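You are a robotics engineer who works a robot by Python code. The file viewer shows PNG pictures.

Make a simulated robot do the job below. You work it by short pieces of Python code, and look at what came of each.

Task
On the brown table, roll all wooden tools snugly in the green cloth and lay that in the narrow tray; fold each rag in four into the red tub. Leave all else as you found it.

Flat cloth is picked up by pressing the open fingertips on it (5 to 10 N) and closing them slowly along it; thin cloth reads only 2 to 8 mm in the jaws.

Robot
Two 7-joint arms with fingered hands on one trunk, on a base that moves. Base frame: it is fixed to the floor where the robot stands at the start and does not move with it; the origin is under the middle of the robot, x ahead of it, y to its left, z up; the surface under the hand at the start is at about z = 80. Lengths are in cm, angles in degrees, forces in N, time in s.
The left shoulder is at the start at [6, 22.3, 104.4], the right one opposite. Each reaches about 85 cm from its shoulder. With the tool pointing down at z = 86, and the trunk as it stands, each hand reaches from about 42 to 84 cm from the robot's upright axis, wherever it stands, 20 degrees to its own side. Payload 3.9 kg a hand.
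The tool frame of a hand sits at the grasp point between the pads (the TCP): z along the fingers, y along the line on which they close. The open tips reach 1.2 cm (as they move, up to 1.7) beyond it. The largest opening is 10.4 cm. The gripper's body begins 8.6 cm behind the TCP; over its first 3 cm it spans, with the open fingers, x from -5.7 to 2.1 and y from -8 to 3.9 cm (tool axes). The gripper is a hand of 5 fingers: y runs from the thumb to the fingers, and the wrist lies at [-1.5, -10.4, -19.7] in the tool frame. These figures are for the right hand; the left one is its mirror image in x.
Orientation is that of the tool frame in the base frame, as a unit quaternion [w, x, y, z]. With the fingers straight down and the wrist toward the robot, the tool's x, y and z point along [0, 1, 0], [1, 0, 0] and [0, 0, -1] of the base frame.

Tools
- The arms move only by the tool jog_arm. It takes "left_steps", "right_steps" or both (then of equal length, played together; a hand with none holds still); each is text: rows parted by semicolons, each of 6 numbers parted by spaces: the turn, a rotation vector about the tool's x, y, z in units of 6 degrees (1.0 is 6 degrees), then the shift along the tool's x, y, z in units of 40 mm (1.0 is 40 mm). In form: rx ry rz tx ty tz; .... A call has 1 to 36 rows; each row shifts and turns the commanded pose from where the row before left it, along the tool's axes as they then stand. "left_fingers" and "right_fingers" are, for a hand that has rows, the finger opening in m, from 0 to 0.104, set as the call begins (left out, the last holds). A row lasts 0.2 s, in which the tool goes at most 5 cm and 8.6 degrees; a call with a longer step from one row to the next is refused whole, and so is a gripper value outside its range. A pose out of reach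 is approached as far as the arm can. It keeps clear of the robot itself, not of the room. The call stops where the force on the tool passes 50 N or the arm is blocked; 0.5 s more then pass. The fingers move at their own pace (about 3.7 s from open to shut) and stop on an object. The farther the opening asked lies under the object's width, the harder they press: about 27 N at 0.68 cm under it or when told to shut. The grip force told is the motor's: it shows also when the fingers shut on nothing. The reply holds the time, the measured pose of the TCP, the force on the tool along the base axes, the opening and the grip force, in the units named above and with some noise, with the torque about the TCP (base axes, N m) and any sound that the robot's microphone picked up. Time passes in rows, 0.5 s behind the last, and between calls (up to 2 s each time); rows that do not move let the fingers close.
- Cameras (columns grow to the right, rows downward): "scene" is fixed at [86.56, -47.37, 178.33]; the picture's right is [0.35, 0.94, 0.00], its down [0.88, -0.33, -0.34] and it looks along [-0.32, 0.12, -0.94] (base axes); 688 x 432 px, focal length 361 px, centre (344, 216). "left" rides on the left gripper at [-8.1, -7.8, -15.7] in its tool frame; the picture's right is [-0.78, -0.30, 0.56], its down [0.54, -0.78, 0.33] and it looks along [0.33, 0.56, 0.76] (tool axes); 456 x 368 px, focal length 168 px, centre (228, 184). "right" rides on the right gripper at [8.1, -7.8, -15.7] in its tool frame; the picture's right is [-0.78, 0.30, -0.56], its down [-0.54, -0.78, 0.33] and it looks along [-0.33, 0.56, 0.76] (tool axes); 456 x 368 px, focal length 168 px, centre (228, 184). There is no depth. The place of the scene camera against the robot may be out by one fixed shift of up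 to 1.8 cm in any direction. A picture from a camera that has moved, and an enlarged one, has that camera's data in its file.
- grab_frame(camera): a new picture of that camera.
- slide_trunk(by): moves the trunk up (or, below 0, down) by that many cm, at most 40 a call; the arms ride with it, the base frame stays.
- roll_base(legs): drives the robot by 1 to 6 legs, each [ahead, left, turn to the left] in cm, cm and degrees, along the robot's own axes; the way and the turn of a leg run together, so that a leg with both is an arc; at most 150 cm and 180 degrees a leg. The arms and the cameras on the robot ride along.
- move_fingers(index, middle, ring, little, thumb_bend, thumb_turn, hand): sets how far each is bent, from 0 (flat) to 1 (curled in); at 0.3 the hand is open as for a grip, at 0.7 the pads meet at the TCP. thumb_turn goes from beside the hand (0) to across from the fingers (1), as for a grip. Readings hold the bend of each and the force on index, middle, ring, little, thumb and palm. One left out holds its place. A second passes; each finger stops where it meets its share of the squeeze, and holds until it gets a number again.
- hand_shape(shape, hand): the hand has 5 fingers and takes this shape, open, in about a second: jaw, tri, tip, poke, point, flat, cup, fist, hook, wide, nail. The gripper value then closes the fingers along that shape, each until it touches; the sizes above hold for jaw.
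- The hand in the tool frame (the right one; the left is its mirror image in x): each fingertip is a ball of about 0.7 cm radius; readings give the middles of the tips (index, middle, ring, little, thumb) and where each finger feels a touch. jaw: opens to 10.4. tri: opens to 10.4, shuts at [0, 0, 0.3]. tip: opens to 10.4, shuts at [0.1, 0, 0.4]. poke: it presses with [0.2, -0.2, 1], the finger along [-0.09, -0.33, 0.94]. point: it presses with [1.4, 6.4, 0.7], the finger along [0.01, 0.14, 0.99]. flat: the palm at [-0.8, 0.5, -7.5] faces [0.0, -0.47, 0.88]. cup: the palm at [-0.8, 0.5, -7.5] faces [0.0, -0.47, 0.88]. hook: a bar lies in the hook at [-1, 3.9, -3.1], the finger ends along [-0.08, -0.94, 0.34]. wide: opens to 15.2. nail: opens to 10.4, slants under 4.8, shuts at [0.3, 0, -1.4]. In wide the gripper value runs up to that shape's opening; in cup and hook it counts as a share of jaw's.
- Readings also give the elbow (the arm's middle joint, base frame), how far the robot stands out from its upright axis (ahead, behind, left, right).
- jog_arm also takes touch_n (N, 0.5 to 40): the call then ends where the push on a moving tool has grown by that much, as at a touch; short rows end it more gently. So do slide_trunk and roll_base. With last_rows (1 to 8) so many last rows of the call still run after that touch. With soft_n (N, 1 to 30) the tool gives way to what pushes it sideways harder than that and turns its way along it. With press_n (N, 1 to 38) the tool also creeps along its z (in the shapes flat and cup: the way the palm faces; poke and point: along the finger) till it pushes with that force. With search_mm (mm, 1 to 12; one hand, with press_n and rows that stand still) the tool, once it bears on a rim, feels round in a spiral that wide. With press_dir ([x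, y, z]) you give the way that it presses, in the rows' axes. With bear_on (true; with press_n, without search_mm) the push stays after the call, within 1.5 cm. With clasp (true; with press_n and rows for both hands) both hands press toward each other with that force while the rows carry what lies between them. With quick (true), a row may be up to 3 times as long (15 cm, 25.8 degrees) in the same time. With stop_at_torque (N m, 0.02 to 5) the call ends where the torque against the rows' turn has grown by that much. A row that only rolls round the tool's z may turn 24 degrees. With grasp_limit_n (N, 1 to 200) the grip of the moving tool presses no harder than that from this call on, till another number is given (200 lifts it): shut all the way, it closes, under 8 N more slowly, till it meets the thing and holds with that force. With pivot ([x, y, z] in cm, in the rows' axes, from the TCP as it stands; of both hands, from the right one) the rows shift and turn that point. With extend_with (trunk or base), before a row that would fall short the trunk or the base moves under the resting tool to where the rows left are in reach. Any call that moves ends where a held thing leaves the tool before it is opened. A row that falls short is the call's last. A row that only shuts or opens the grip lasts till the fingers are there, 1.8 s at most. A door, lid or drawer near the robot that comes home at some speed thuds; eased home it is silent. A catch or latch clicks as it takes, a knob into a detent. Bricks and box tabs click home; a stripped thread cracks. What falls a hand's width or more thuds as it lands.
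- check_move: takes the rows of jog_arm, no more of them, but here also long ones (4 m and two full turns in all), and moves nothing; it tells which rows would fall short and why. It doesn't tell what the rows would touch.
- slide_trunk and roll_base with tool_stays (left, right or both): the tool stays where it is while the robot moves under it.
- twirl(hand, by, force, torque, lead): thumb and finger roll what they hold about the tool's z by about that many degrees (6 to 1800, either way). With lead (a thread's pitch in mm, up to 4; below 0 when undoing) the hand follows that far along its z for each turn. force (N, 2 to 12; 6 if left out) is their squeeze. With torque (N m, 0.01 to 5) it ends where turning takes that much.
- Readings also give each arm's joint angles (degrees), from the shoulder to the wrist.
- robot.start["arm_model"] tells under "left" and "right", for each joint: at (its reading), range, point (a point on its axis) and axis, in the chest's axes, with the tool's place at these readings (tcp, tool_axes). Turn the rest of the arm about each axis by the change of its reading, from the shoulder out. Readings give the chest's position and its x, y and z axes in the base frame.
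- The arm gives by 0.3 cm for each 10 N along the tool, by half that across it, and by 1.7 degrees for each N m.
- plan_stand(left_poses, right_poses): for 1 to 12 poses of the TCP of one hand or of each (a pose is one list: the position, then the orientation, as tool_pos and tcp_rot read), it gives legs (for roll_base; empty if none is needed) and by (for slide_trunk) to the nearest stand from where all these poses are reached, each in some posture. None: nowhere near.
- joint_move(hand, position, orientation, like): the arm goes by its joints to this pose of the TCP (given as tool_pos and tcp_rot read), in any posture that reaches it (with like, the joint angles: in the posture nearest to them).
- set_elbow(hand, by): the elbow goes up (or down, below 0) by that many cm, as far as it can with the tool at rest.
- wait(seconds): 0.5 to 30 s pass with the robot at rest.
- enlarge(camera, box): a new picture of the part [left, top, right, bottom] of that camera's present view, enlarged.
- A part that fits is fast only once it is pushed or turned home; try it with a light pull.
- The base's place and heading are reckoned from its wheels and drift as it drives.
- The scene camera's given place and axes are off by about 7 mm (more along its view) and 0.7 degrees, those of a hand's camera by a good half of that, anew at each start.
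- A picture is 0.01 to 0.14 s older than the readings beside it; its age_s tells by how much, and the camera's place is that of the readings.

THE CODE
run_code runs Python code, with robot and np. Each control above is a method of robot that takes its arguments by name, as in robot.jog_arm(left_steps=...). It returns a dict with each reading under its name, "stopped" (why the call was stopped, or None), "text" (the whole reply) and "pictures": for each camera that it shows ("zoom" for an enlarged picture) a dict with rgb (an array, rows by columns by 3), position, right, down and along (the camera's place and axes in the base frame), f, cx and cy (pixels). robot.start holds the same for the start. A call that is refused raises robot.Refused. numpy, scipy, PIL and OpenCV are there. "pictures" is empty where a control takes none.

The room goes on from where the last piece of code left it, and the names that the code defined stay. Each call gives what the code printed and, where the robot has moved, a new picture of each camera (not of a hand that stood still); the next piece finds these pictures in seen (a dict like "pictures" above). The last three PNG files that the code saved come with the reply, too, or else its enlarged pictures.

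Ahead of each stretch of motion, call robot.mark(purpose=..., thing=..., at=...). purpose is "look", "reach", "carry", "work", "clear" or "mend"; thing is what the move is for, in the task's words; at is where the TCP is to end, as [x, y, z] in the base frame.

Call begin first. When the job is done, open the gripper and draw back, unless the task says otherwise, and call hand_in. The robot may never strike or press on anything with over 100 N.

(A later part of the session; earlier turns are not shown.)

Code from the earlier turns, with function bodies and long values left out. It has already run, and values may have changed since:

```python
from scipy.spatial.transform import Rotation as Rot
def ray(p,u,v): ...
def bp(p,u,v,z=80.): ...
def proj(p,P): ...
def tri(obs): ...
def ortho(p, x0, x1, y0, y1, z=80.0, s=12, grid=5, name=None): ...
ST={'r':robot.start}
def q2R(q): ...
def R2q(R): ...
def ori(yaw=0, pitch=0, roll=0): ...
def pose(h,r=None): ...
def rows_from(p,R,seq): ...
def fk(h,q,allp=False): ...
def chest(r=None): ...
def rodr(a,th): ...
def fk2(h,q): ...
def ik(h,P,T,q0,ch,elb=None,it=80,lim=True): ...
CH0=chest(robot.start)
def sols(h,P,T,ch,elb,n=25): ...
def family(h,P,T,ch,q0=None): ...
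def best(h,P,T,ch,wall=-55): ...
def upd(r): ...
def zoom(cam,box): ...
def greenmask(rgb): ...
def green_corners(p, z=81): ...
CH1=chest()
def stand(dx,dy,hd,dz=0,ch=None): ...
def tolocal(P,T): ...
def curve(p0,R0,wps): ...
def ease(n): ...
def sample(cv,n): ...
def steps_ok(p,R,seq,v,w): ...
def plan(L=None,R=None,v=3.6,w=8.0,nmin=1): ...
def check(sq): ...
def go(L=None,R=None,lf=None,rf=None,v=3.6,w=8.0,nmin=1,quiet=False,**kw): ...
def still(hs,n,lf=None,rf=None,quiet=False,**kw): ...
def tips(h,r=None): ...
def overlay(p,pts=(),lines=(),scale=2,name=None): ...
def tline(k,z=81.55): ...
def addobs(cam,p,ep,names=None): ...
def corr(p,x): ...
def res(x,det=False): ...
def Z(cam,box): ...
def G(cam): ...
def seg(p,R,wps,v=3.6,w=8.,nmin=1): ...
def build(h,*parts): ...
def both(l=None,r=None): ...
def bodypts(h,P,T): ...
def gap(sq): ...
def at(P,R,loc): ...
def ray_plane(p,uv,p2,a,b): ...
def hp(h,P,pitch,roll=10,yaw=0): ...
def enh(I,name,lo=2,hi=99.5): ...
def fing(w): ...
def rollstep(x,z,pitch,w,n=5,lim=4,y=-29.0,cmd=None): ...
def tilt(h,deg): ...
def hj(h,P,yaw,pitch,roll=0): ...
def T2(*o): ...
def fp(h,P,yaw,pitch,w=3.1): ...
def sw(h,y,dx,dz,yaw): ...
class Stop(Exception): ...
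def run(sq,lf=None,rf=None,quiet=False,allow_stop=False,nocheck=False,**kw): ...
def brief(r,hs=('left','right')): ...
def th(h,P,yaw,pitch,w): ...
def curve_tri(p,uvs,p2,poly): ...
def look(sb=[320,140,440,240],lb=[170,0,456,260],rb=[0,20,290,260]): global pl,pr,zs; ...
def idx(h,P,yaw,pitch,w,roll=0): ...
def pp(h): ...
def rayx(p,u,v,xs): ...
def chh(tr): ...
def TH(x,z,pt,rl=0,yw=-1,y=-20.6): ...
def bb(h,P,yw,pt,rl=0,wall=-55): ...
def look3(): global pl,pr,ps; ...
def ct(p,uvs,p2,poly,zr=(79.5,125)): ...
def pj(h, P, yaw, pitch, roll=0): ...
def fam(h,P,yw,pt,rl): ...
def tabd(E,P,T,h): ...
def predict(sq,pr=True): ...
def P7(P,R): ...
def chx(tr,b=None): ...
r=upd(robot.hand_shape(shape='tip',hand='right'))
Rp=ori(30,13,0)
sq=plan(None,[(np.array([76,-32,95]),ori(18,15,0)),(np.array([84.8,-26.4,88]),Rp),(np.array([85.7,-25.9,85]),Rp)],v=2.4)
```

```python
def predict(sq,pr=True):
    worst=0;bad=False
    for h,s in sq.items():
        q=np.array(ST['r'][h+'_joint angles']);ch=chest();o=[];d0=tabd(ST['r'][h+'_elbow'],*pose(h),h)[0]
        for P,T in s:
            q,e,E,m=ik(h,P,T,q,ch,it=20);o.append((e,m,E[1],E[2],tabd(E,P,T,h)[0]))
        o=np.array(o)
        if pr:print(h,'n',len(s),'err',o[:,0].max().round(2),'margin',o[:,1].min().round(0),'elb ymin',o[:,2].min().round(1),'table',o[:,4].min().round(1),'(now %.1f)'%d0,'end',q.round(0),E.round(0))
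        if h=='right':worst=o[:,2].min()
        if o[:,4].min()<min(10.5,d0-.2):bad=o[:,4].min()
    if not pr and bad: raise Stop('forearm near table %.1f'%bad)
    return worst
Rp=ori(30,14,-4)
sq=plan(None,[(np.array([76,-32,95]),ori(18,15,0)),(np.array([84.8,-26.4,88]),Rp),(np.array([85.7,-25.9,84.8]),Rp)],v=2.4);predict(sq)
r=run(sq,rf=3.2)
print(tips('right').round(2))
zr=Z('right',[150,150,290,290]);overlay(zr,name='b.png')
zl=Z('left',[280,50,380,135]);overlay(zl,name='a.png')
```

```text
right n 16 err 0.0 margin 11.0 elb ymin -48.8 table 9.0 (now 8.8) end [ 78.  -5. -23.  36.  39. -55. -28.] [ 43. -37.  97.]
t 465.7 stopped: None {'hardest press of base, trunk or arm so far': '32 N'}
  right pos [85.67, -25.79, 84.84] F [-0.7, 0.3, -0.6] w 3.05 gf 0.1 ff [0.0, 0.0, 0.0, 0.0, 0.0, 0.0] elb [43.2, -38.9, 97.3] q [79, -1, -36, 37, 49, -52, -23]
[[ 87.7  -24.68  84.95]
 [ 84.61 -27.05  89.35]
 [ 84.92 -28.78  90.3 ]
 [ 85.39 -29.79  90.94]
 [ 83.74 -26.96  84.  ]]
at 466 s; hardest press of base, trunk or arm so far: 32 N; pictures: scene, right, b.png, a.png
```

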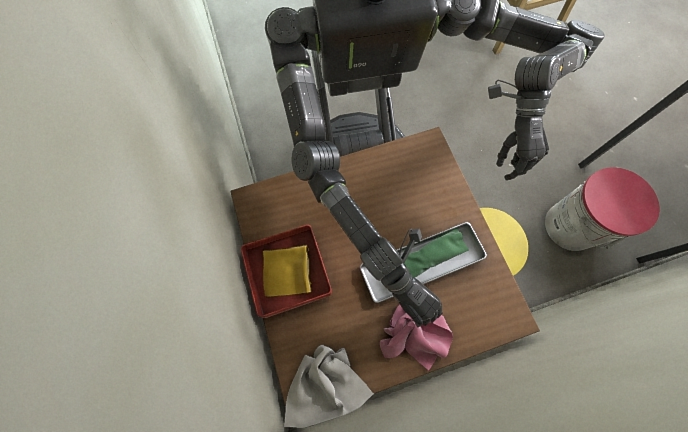

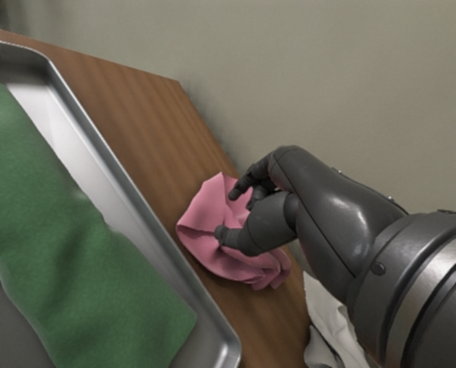

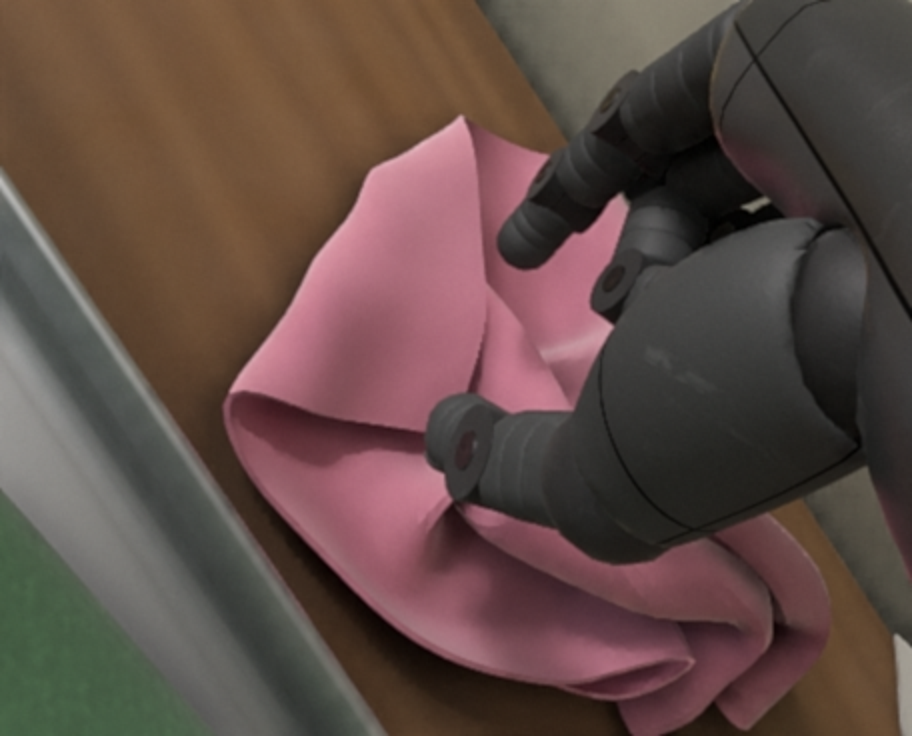

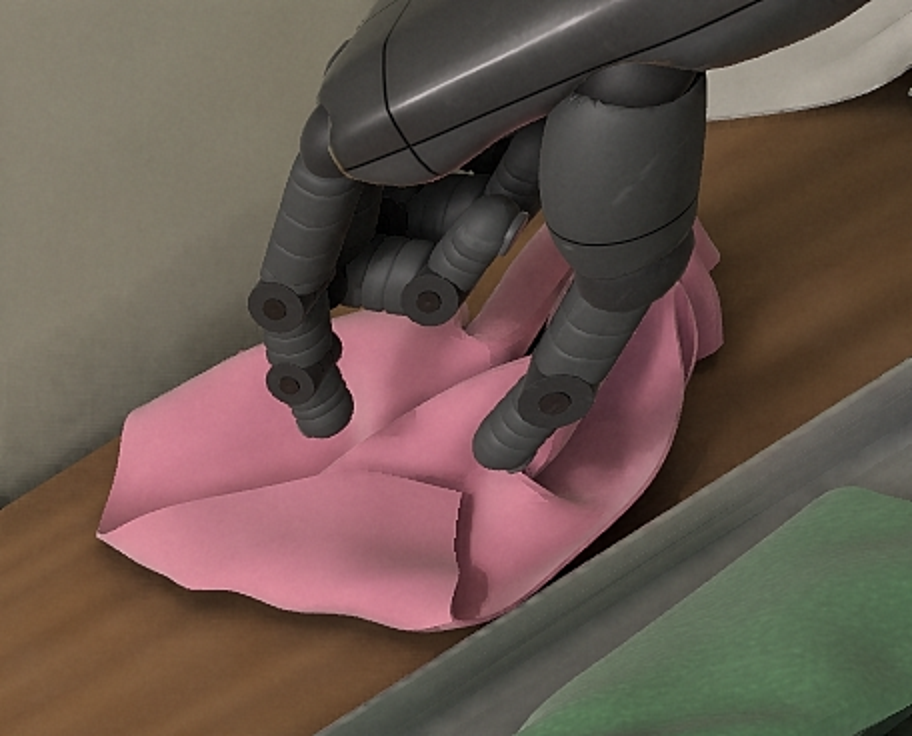

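```python
r=go(R=[(np.array([85.5,-25.6,82.1]),Rp)],v=1.0)
print(tips('right').round(2))
zr=Z('right',[170,160,270,260]);overlay(zr,name='b.png')
zl=Z('left',[290,70,360,130]);overlay(zl,name='a.png')
```

```text
t 467.6 stopped: None {'hardest press of base, trunk or arm so far': '32 N'}
  right pos [85.49, -25.59, 82.11] F [-0.6, -0.1, -0.6] w 3.05 gf 0.1 ff [0.0, 0.0, 0.0, 0.0, 0.0, 0.0] elb [42.9, -38.6, 96.0] q [77, -2, -36, 36, 48, -50, -25]
[[ 87.52 -24.48  82.22]
 [ 84.43 -26.85  86.62]
 [ 84.74 -28.58  87.57]
 [ 85.21 -29.59  88.21]
 [ 83.56 -26.76  81.27]]
at 468 s; hardest press of base, trunk or arm so far: 32 N; pictures: scene, right, b.png, a.png
```

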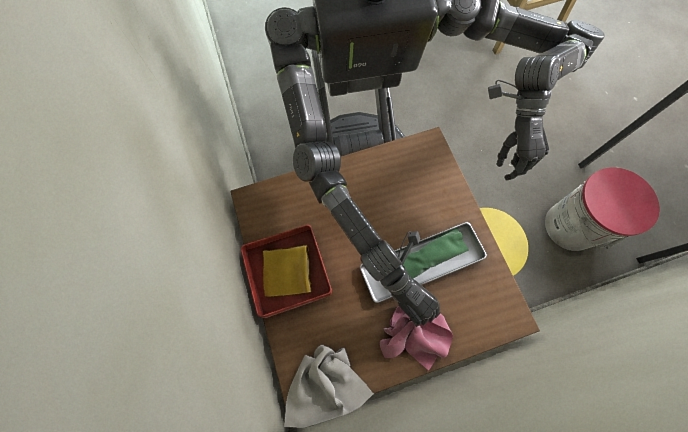

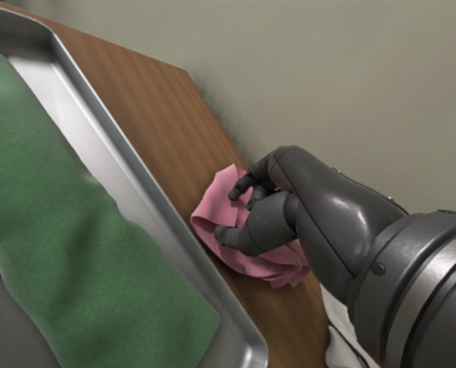

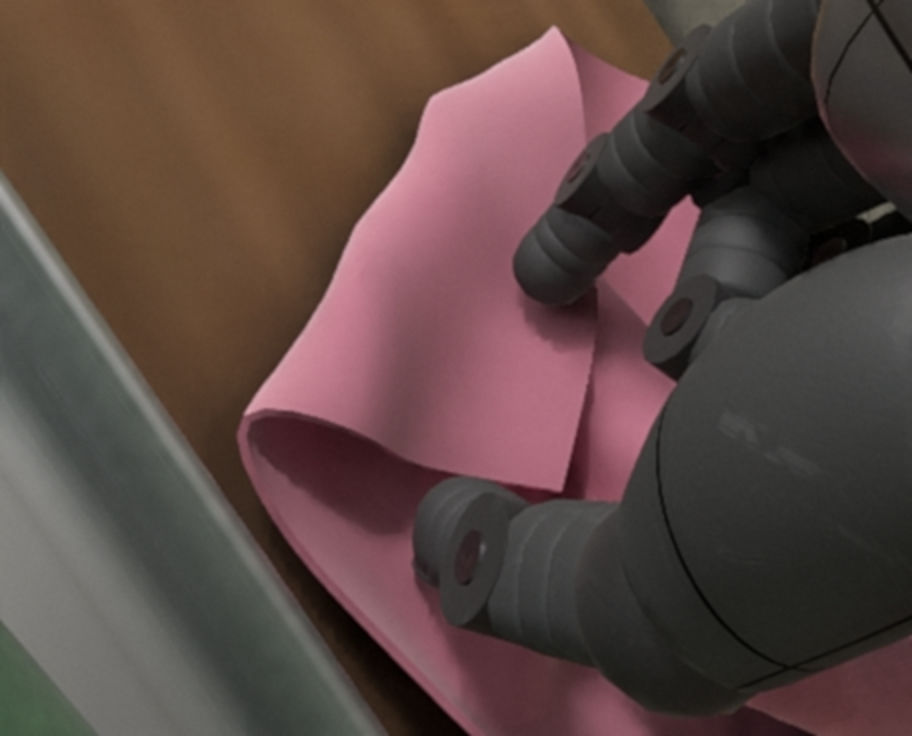

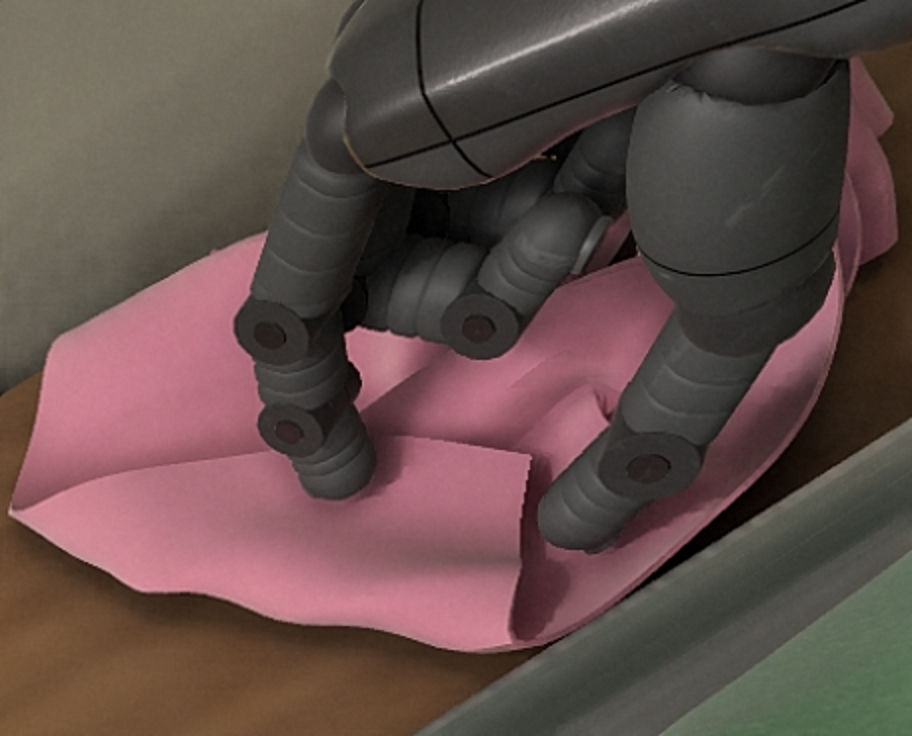

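```python
p,R=pose('right')
sq={'right':build('right',([(p+np.array([.1,0,-.4]),R)],dict(nmin=1)),([(p+np.array([.35,.1,-.65]),R)],dict(nmin=5)),4)}
r=run(sq,rf=0,grasp_limit_n=12)
t_=tips('right');print(t_.round(2),np.linalg.norm(t_[0]-t_[4]))
zr=Z('right',[170,160,270,260]);overlay(zr,name='b.png')
zl=Z('left',[290,70,360,130]);overlay(zl,name='a.png')
```

```text
t 470.0 stopped: None {'hardest press of base, trunk or arm so far': '32 N'}
  right pos [85.88, -25.51, 81.47] F [-0.9, -0.2, -0.4] w 0.0 gf 12.1 ff [0.0, 0.1, 0.1, 0.0, 0.0, 0.0] elb [43.1, -38.4, 96.7] q [78, -2, -39, 33, 52, -47, -26]
[[ 86.23 -25.07  81.2 ]
 [ 84.76 -26.7   86.69]
 [ 85.14 -28.36  87.39]
 [ 85.49 -29.34  88.08]
 [ 85.62 -25.91  81.05]] 1.0542770034483304
at 470 s; hardest press of base, trunk or arm so far: 32 N; pictures: scene, right, b.png, a.png
```

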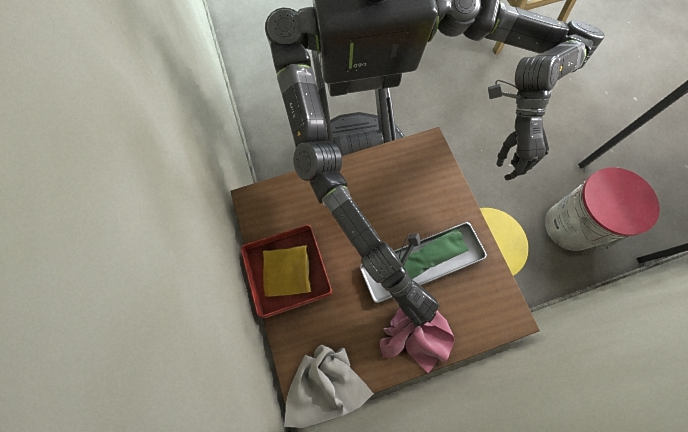

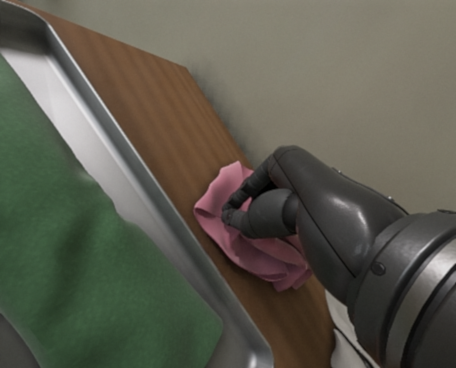

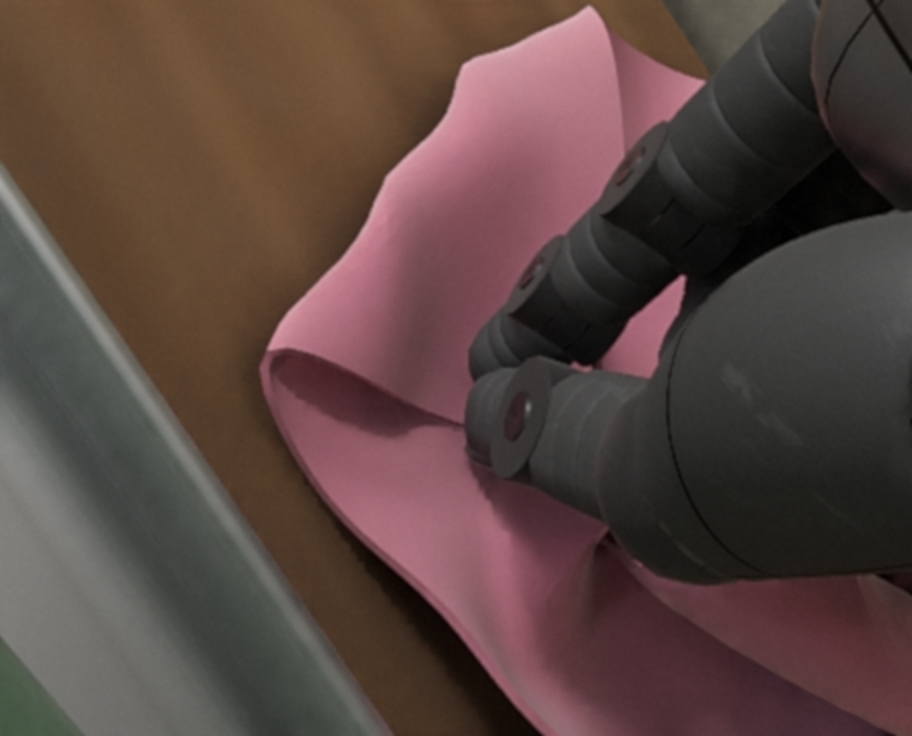

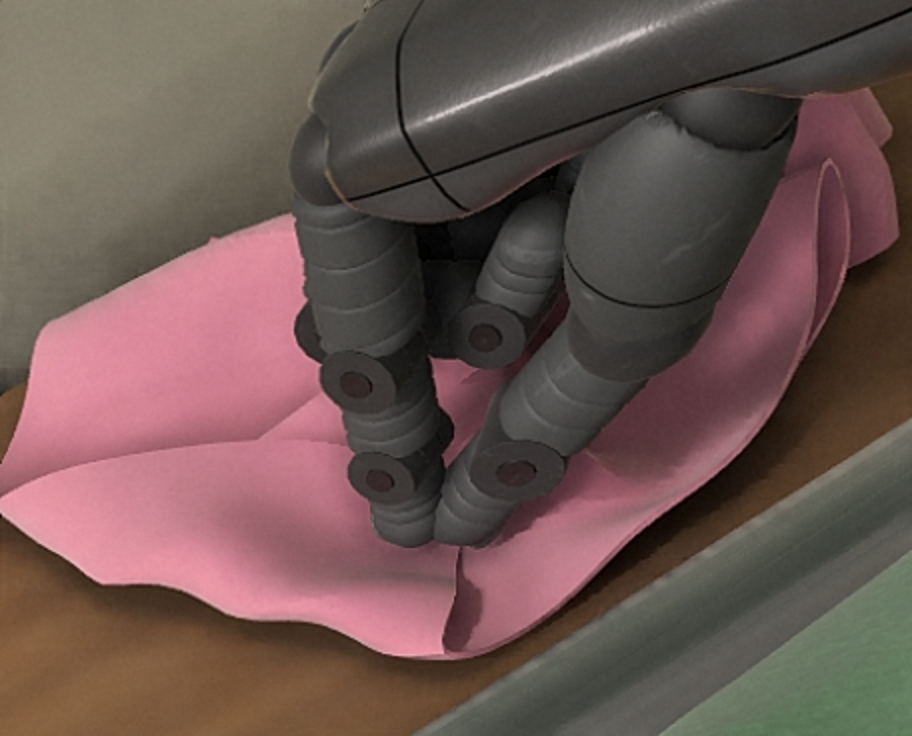

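```python
Rp=ori(42,0,-28)
sq=plan(None,[(p+np.array([.6,.2,1.0]),ori(32,12,-7)),(np.array([86.9,-24.9,84.2]),Rp)],v=1.2,w=5);predict(sq)
print(check(plan(None,[(np.array([87.2,-24.8,81.2]),Rp)])))
robot.mark(purpose='mend',thing='pink rag, top corner: pinch again',at=[86.9,-24.9,81.5])
r=run(sq,rf=3.4)
print(tips('right').round(2))
zr=Z('right',[150,150,290,290]);overlay(zr,name='b.png')
zl=Z('left',[285,60,365,130]);overlay(zl,name='a.png')
zs=Z('scene',[370,285,465,378]);overlay(zs,name='c.png')
```

```text
right n 8 err 0.0 margin 13.0 elb ymin -37.9 table 17.5 (now 16.7) end [ 87. -10. -51.  24.  41. -50. -32.] [ 45. -34. 101.]
every row is in reach
t 472.2 stopped: None {'hardest press of base, trunk or arm so far': '32 N'}
  right pos [86.97, -24.91, 84.24] F [-0.6, 0.3, -0.8] w 3.4 gf 0.0 ff [0.0, 0.0, 0.0, 0.0, 0.0, 0.0] elb [44.5, -34.7, 103.0] q [91, -8, -73, 24, 60, -46, -27]
[[ 88.9  -23.43  83.88]
 [ 85.68 -24.08  88.78]
 [ 86.12 -25.05  90.33]
 [ 86.51 -25.6   91.41]
 [ 85.18 -26.63  83.98]]
at 472 s; hardest press of base, trunk or arm so far: 32 N; pictures: scene, right, b.png, a.png, c.png
```

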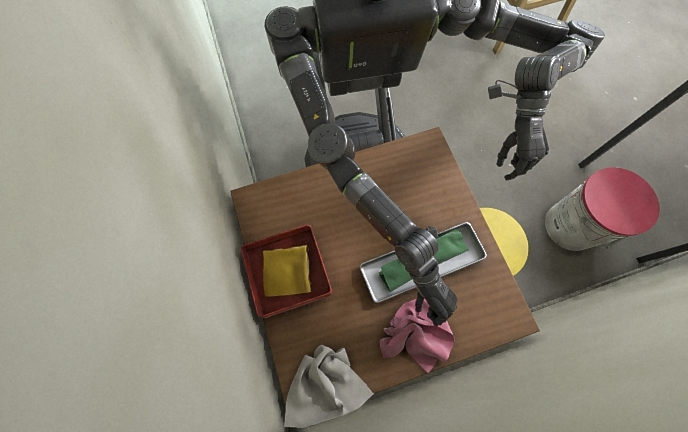

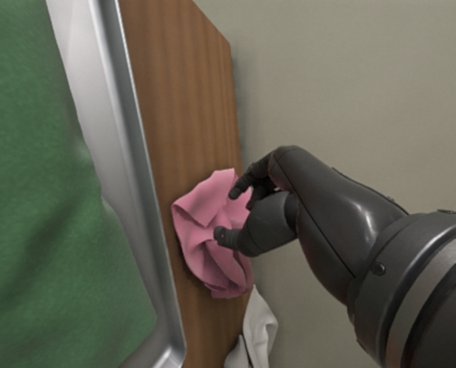

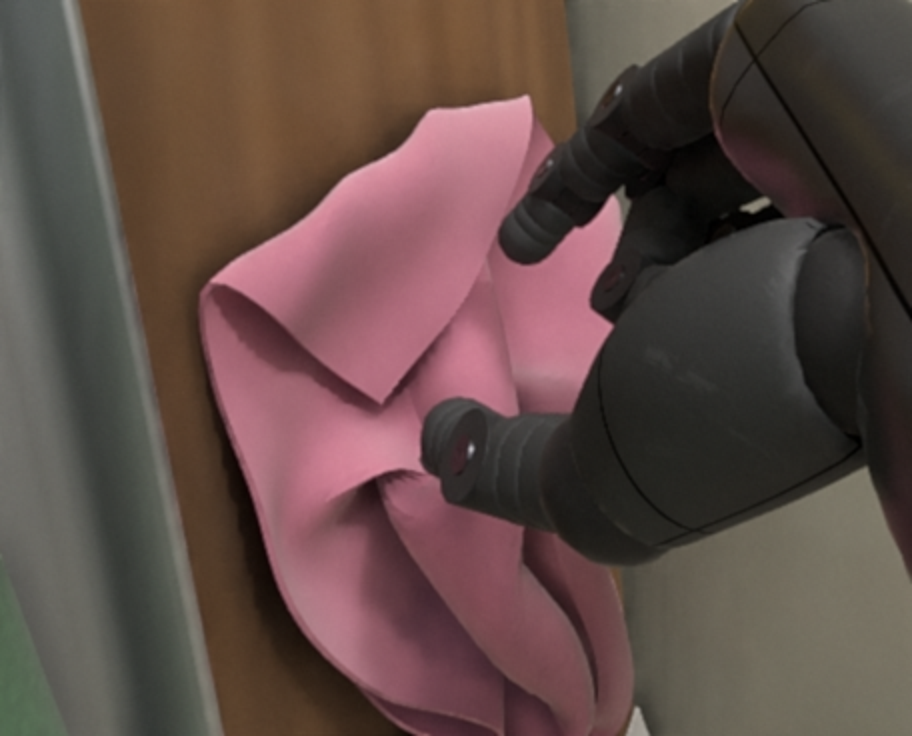

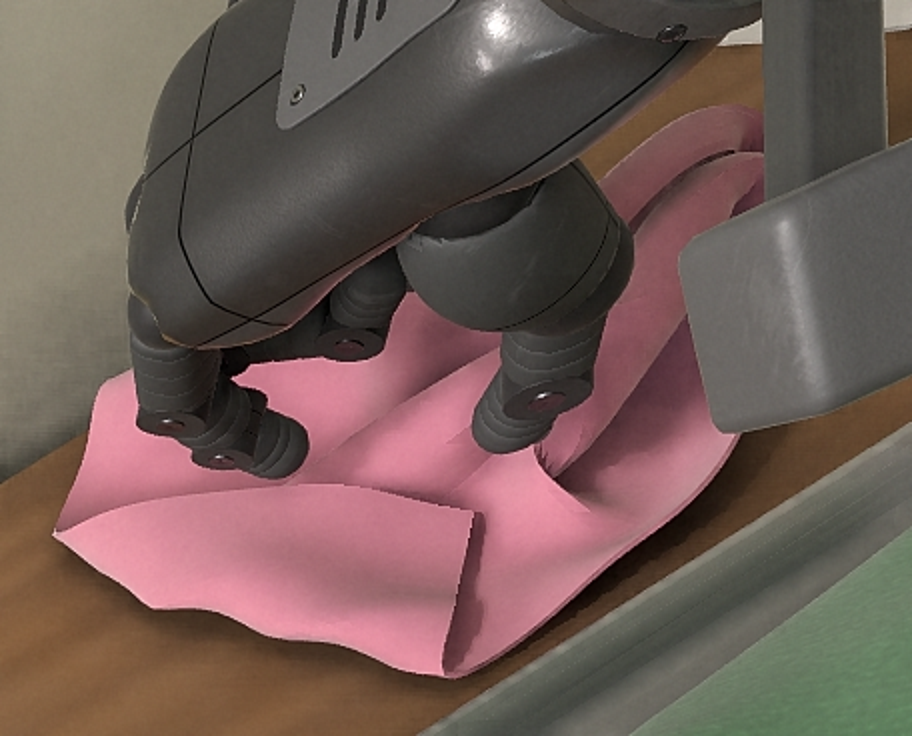

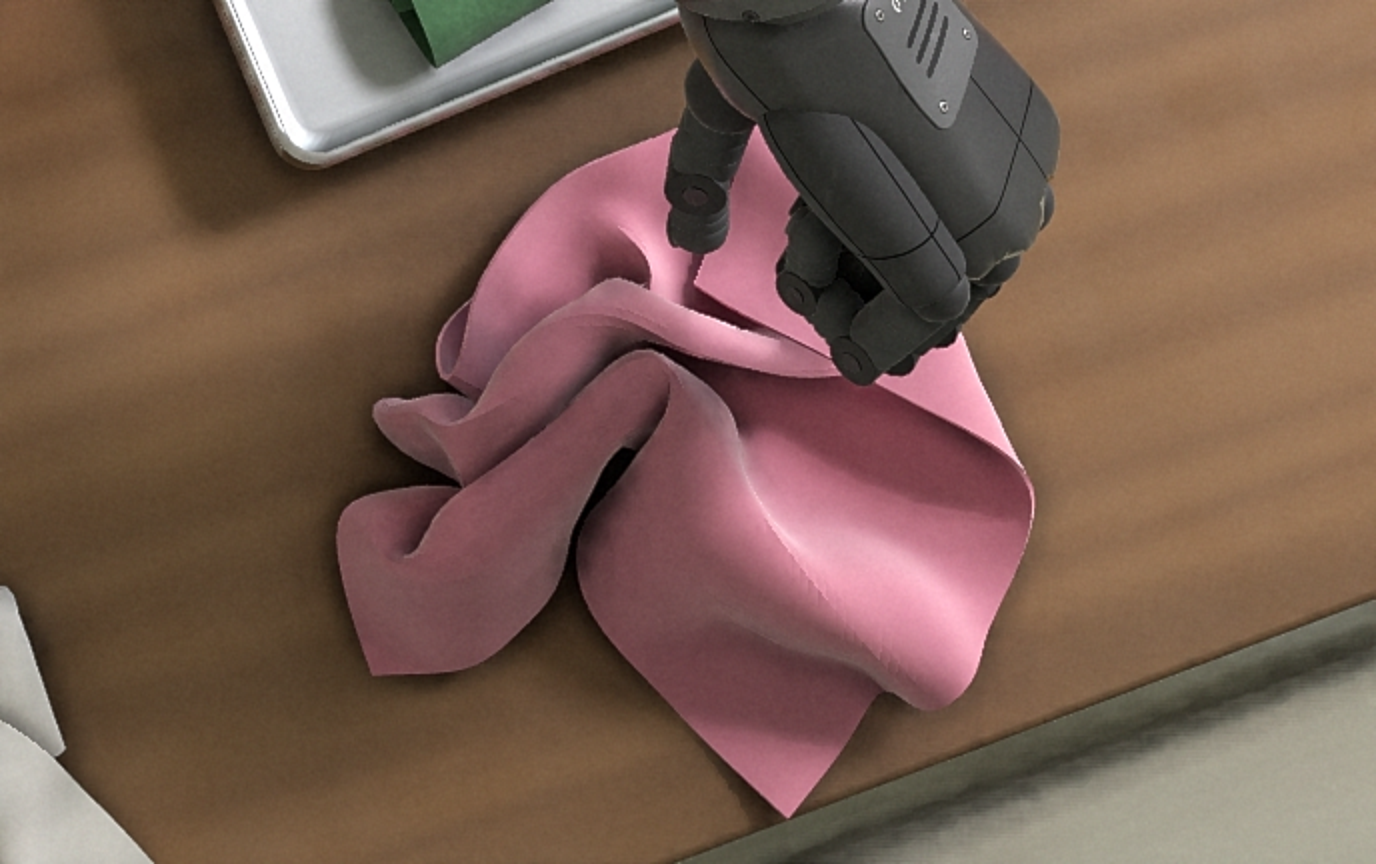

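```python
print('A',T2((zs,694,285),(zr,381,403),(zl,473,511)))
print('near',ct(zl,[(468,545),(462,580),(452,625),(443,670)],zr,[(381,403),(330,365),(285,325),(245,295),(214,283)]))
print('far',ct(zl,[(440,504),(390,491),(330,484),(260,484)],zr,[(381,403),(420,360),(455,315),(485,265),(510,200),(528,130)]))
```

```text
A ([86.46, -26.81, 81.13], [0.04, 0.04, 0.02])
near [([85.3, -25.7, 81.4], 0), ([84.1, -24.6, 81.6], 0), ([82.8, -23.4, 81.7], 0), ([82.4, -22.8, 81.1], 0)]
far [([87.0, -26.4, 81.4], 0), ([87.8, -25.6, 82.0], 0), ([88.9, -24.8, 82.3], 0), ([89.5, -23.3, 83.0], 0)]
at 472 s; hardest press of base, trunk or arm so far: 32 N; pictures: none, as the robot has not moved
```

```python
Rp=ori(45,-1,-28)
P=np.array([85.95,-24.65,81.5])
r=go(R=[(P+np.array([0,0,1.6]),Rp),(P,Rp)],v=1.0,rf=3.0)
print(tips('right').round(2))
r=still(['right'],3,press_n=4,press_dir=list(Rp.T@np.array([0,0,-1.])))
print(tips('right').round(2))
zr=Z('right',[170,160,270,260]);overlay(zr,name='b.png')
zl=Z('left',[290,70,360,130]);overlay(zl,name='a.png')
```

```text
t 473.6 stopped: None {'hardest press of base, trunk or arm so far': '32 N'}
  right pos [85.94, -24.54, 81.48] F [-1.0, 0.2, -0.3] w 2.78 gf 0.1 ff [0.0, 0.1, 0.0, 0.1, 0.1, 0.0] elb [44.4, -36.7, 101.9] q [90, -4, -82, 30, 66, -43, -25]
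[[ 87.69 -23.2   81.07]
 [ 84.79 -23.83  86.07]
 [ 85.15 -24.7   87.58]
 [ 85.57 -25.24  88.65]
 [ 84.42 -26.27  81.2 ]]
t 474.5 stopped: None {'hardest press of base, trunk or arm so far': '32 N'}
  right pos [85.93, -24.57, 81.21] F [-0.7, -0.2, 3.2] w 2.78 gf 0.1 ff [1.0, 0.0, 0.0, 0.0, 0.0, 0.0] elb [44.4, -36.7, 101.7] q [90, -4, -82, 30, 66, -43, -25]
[[ 87.68 -23.23  80.81]
 [ 84.63 -23.79  85.7 ]
 [ 85.11 -24.74  87.31]
 [ 85.53 -25.27  88.38]
 [ 84.41 -26.3   80.93]]
at 474 s; hardest press of base, trunk or arm so far: 32 N; pictures: scene, right, b.png, a.png
```

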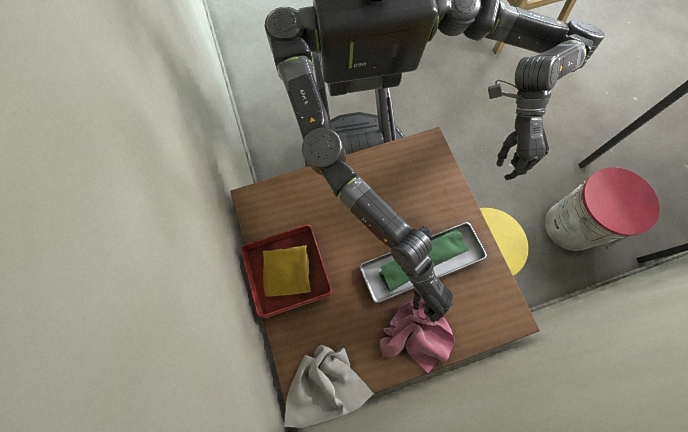

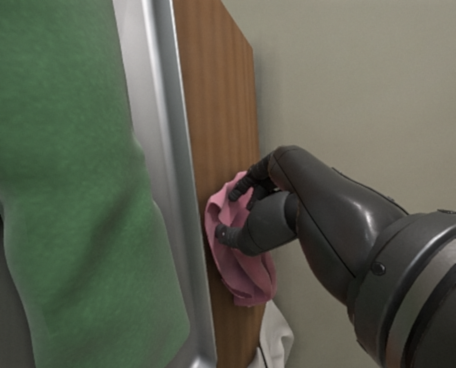

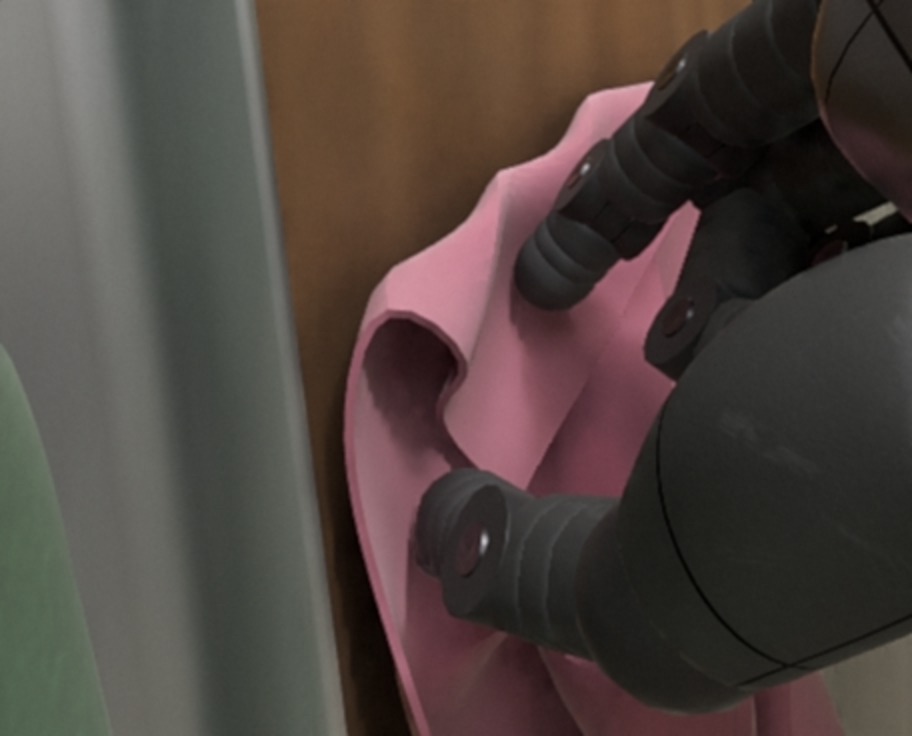

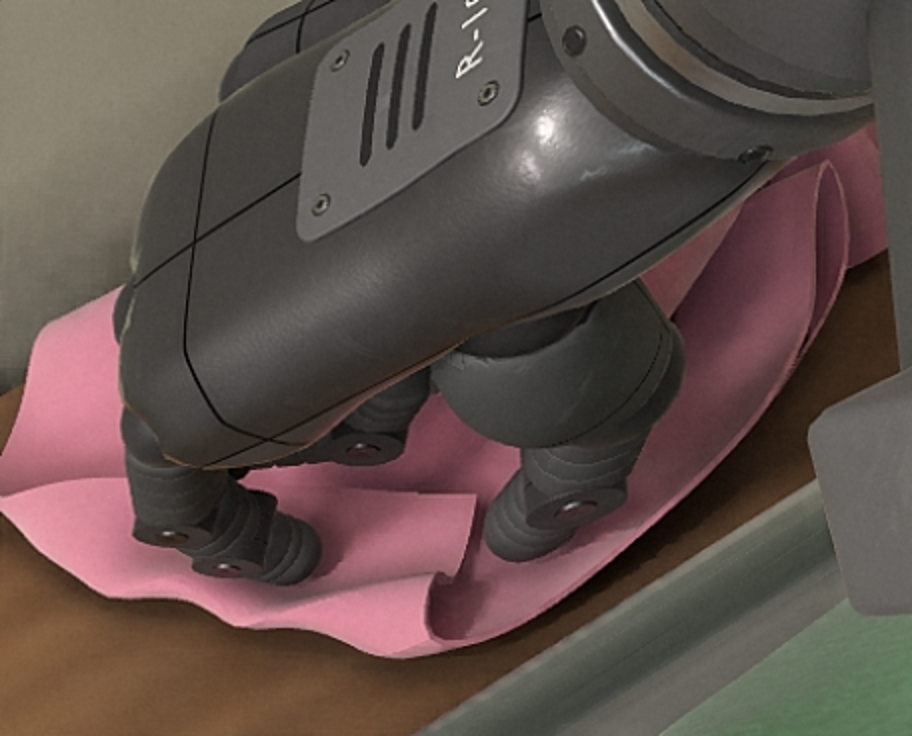

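```python
r=still(['right'],10,rf=0,press_n=4,press_dir=list(Rp.T@np.array([0,0,-1.])),grasp_limit_n=12)
t_=tips('right');print(t_.round(2),np.linalg.norm(t_[0]-t_[4]))
zr=Z('right',[170,160,270,260]);overlay(zr,name='b.png')
zl=Z('left',[290,70,360,130]);overlay(zl,name='a.png')
zs=Z('scene',[390,285,455,348]);overlay(zs,name='c.png')
```

```text
t 478.1 stopped: None {'hardest press of base, trunk or arm so far': '32 N'}
  right pos [85.96, -24.54, 81.21] F [-0.9, 0.1, 3.4] w 0.0 gf 12.0 ff [0.0, 0.0, 0.0, 0.0, 0.0, 0.1] elb [44.4, -36.5, 101.7] q [90, -4, -81, 29, 66, -43, -25]
[[ 85.93 -24.47  80.94]
 [ 84.36 -23.11  86.76]
 [ 85.02 -24.12  88.24]
 [ 85.58 -24.77  89.22]
 [ 86.15 -25.34  81.19]] 0.9349331526906066
at 479 s; hardest press of base, trunk or arm so far: 32 N; pictures: scene, right, b.png, a.png, c.png
```

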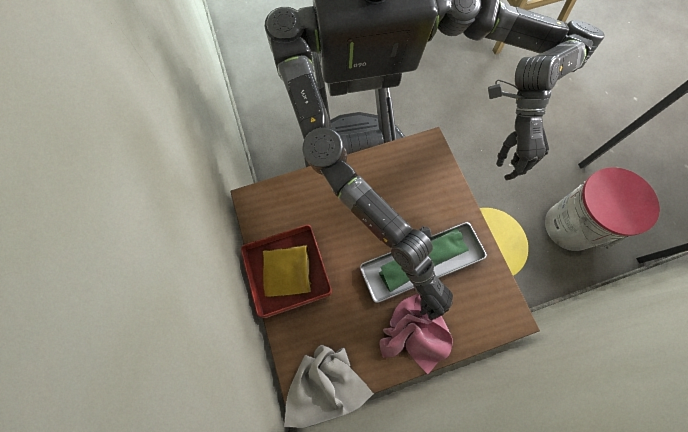

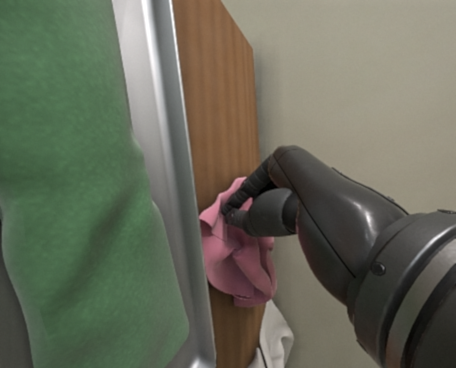

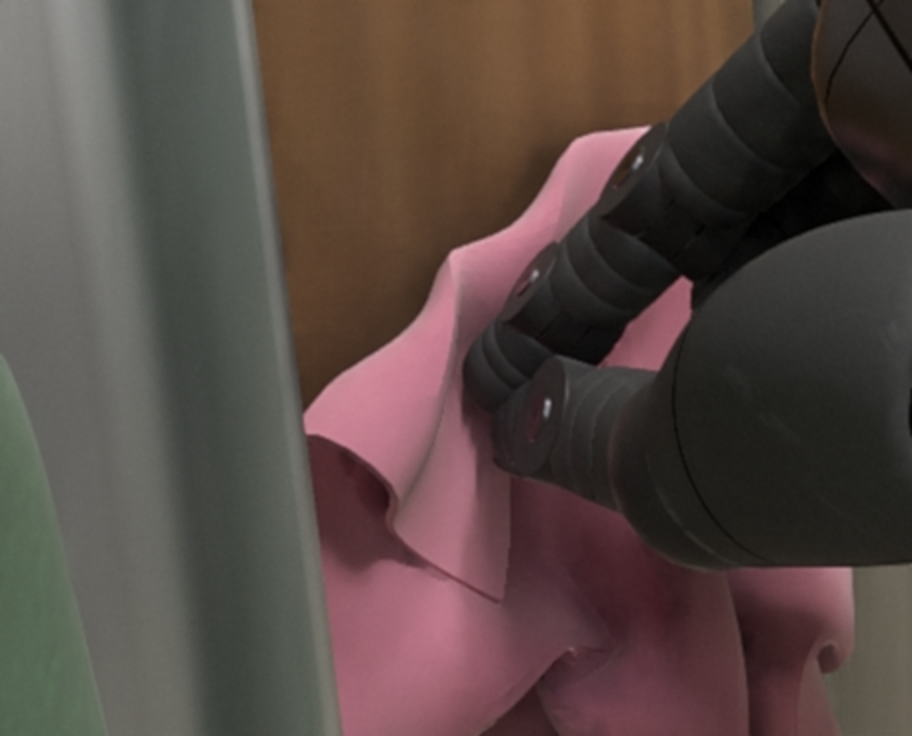

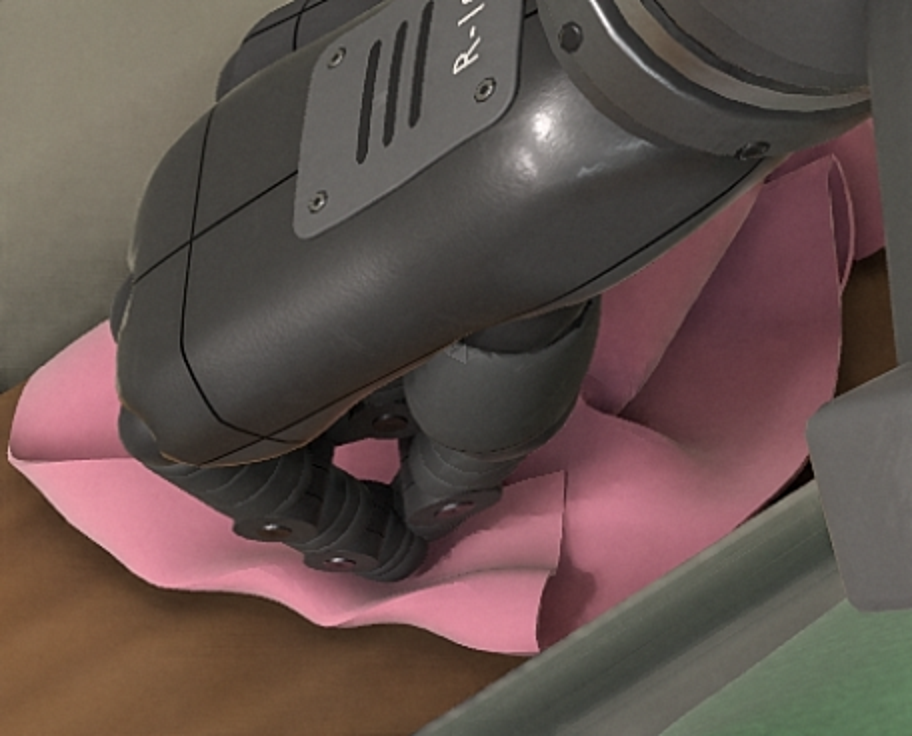

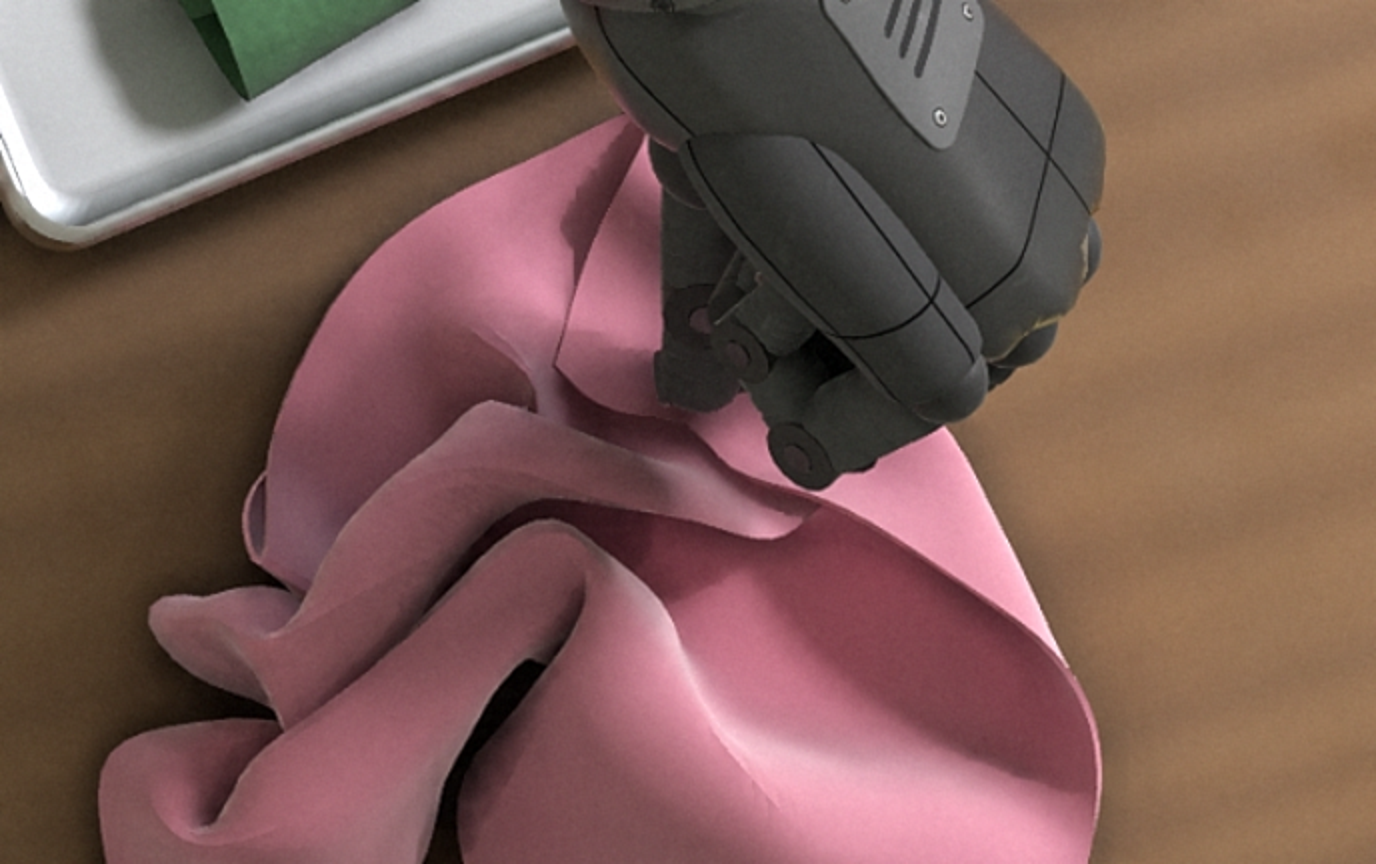

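```python
print('A',T2((zs,555,365),(zr,502,600),(zl,565,470)))
print('near',ct(zl,[(560,520),(555,570),(540,610)],zr,[(502,600),(450,570),(400,535),(392,505),(360,460),(310,435)]))
ch=chest()
for o in ((35,0,-10),(25,0,-10),(15,0,0),(35,0,-15),(20,2,-8)):
    b=bb('right',[85.3,-24.8,81.2],*o);print(o,b and b[2:],check(plan(None,[(np.array([85.3,-24.8,81.2]),ori(*o))]))[:90])
```

```text
A ([85.06, -27.71, 81.21], [0.04, 0.04, 0.02])
near [([84.1, -26.8, 81.0], 0), ([82.4, -25.3, 81.5], 0), ([81.6, -24.3, 81.6], 0)]
(35, 0, -10) None right hand would fall short: row 3 (row 3: the arm is stretched; short by 0.0 cm and 4.0 d
(25, 0, -10) None right hand would fall short: row 4 (row 4: the arm is stretched; short by 0.1 cm and 4.0 d
(15, 0, 0) None right hand would fall short: row 5, 6 (row 5: the arm is stretched; short by 0.1 cm and 6.
(35, 0, -15) ([45, -31, 103], 5) every row is in reach
(20, 2, -8) ([45, -32, 103], 8) every row is in reach
at 481 s; hardest press of base, trunk or arm so far: 32 N; pictures: scene
```

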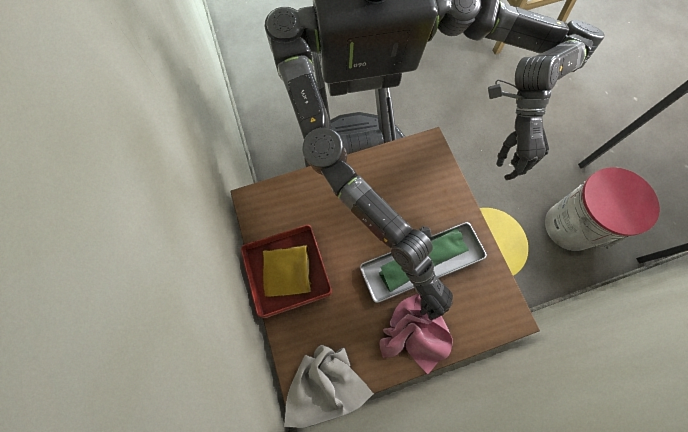

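```python
Rp=ori(42,2.5,-23);p,R=pose('right')
P=np.array([85.6,-24.4,81.5])
sq={'right':build('right',([(p+np.array([-.1,0,1.6]),Rp)],dict(nmin=2,v=1.5)),([(P+np.array([0,0,1.4]),Rp)],dict(nmin=5)),([(P,Rp)],dict(nmin=2,v=1)))}
r=run(sq,rf=4.3)
print(tips('right').round(2))
dn=list(Rp.T@np.array([0,0,-1.]))
r=still(['right'],3,press_n=8,press_dir=dn)
print(tips('right').round(2))
zr=Z('right',[170,160,280,270]);overlay(zr,name='b.png')
zl=Z('left',[290,70,360,130]);overlay(zl,name='a.png')
```

```text
t 485.6 stopped: None {'hardest press of base, trunk or arm so far': '32 N'}
  right pos [85.55, -24.48, 81.35] F [-1.0, 0.4, 0.8] w 4.29 gf 0.1 ff [0.0, 0.1, 0.0, 0.0, 0.8, 0.0] elb [44.3, -37.6, 101.41] q [89, -2, -78, 31, 68, -44, -25]
[[ 87.66 -22.72  81.1 ]
 [ 84.43 -24.06  85.94]
 [ 85.   -25.2   87.37]
 [ 85.43 -25.94  88.51]
 [ 83.48 -26.51  81.02]]
t 486.7 stopped: None {'hardest press of base, trunk or arm so far': '32 N'}
  right pos [85.48, -24.35, 81.22] F [-1.9, 0.9, 7.7] w 4.37 gf 0.1 ff [0.0, 0.0, 0.1, 0.0, 7.1, 0.0] elb [44.3, -37.2, 101.4] q [89, -3, -78, 30, 68, -44, -25]
[[ 87.59 -22.59  80.96]
 [ 84.36 -23.92  85.81]
 [ 84.94 -25.05  87.24]
 [ 85.37 -25.78  88.38]
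 [ 83.49 -26.6   80.96]]
at 487 s; hardest press of base, trunk or arm so far: 32 N; pictures: scene, right, b.png, a.png
```

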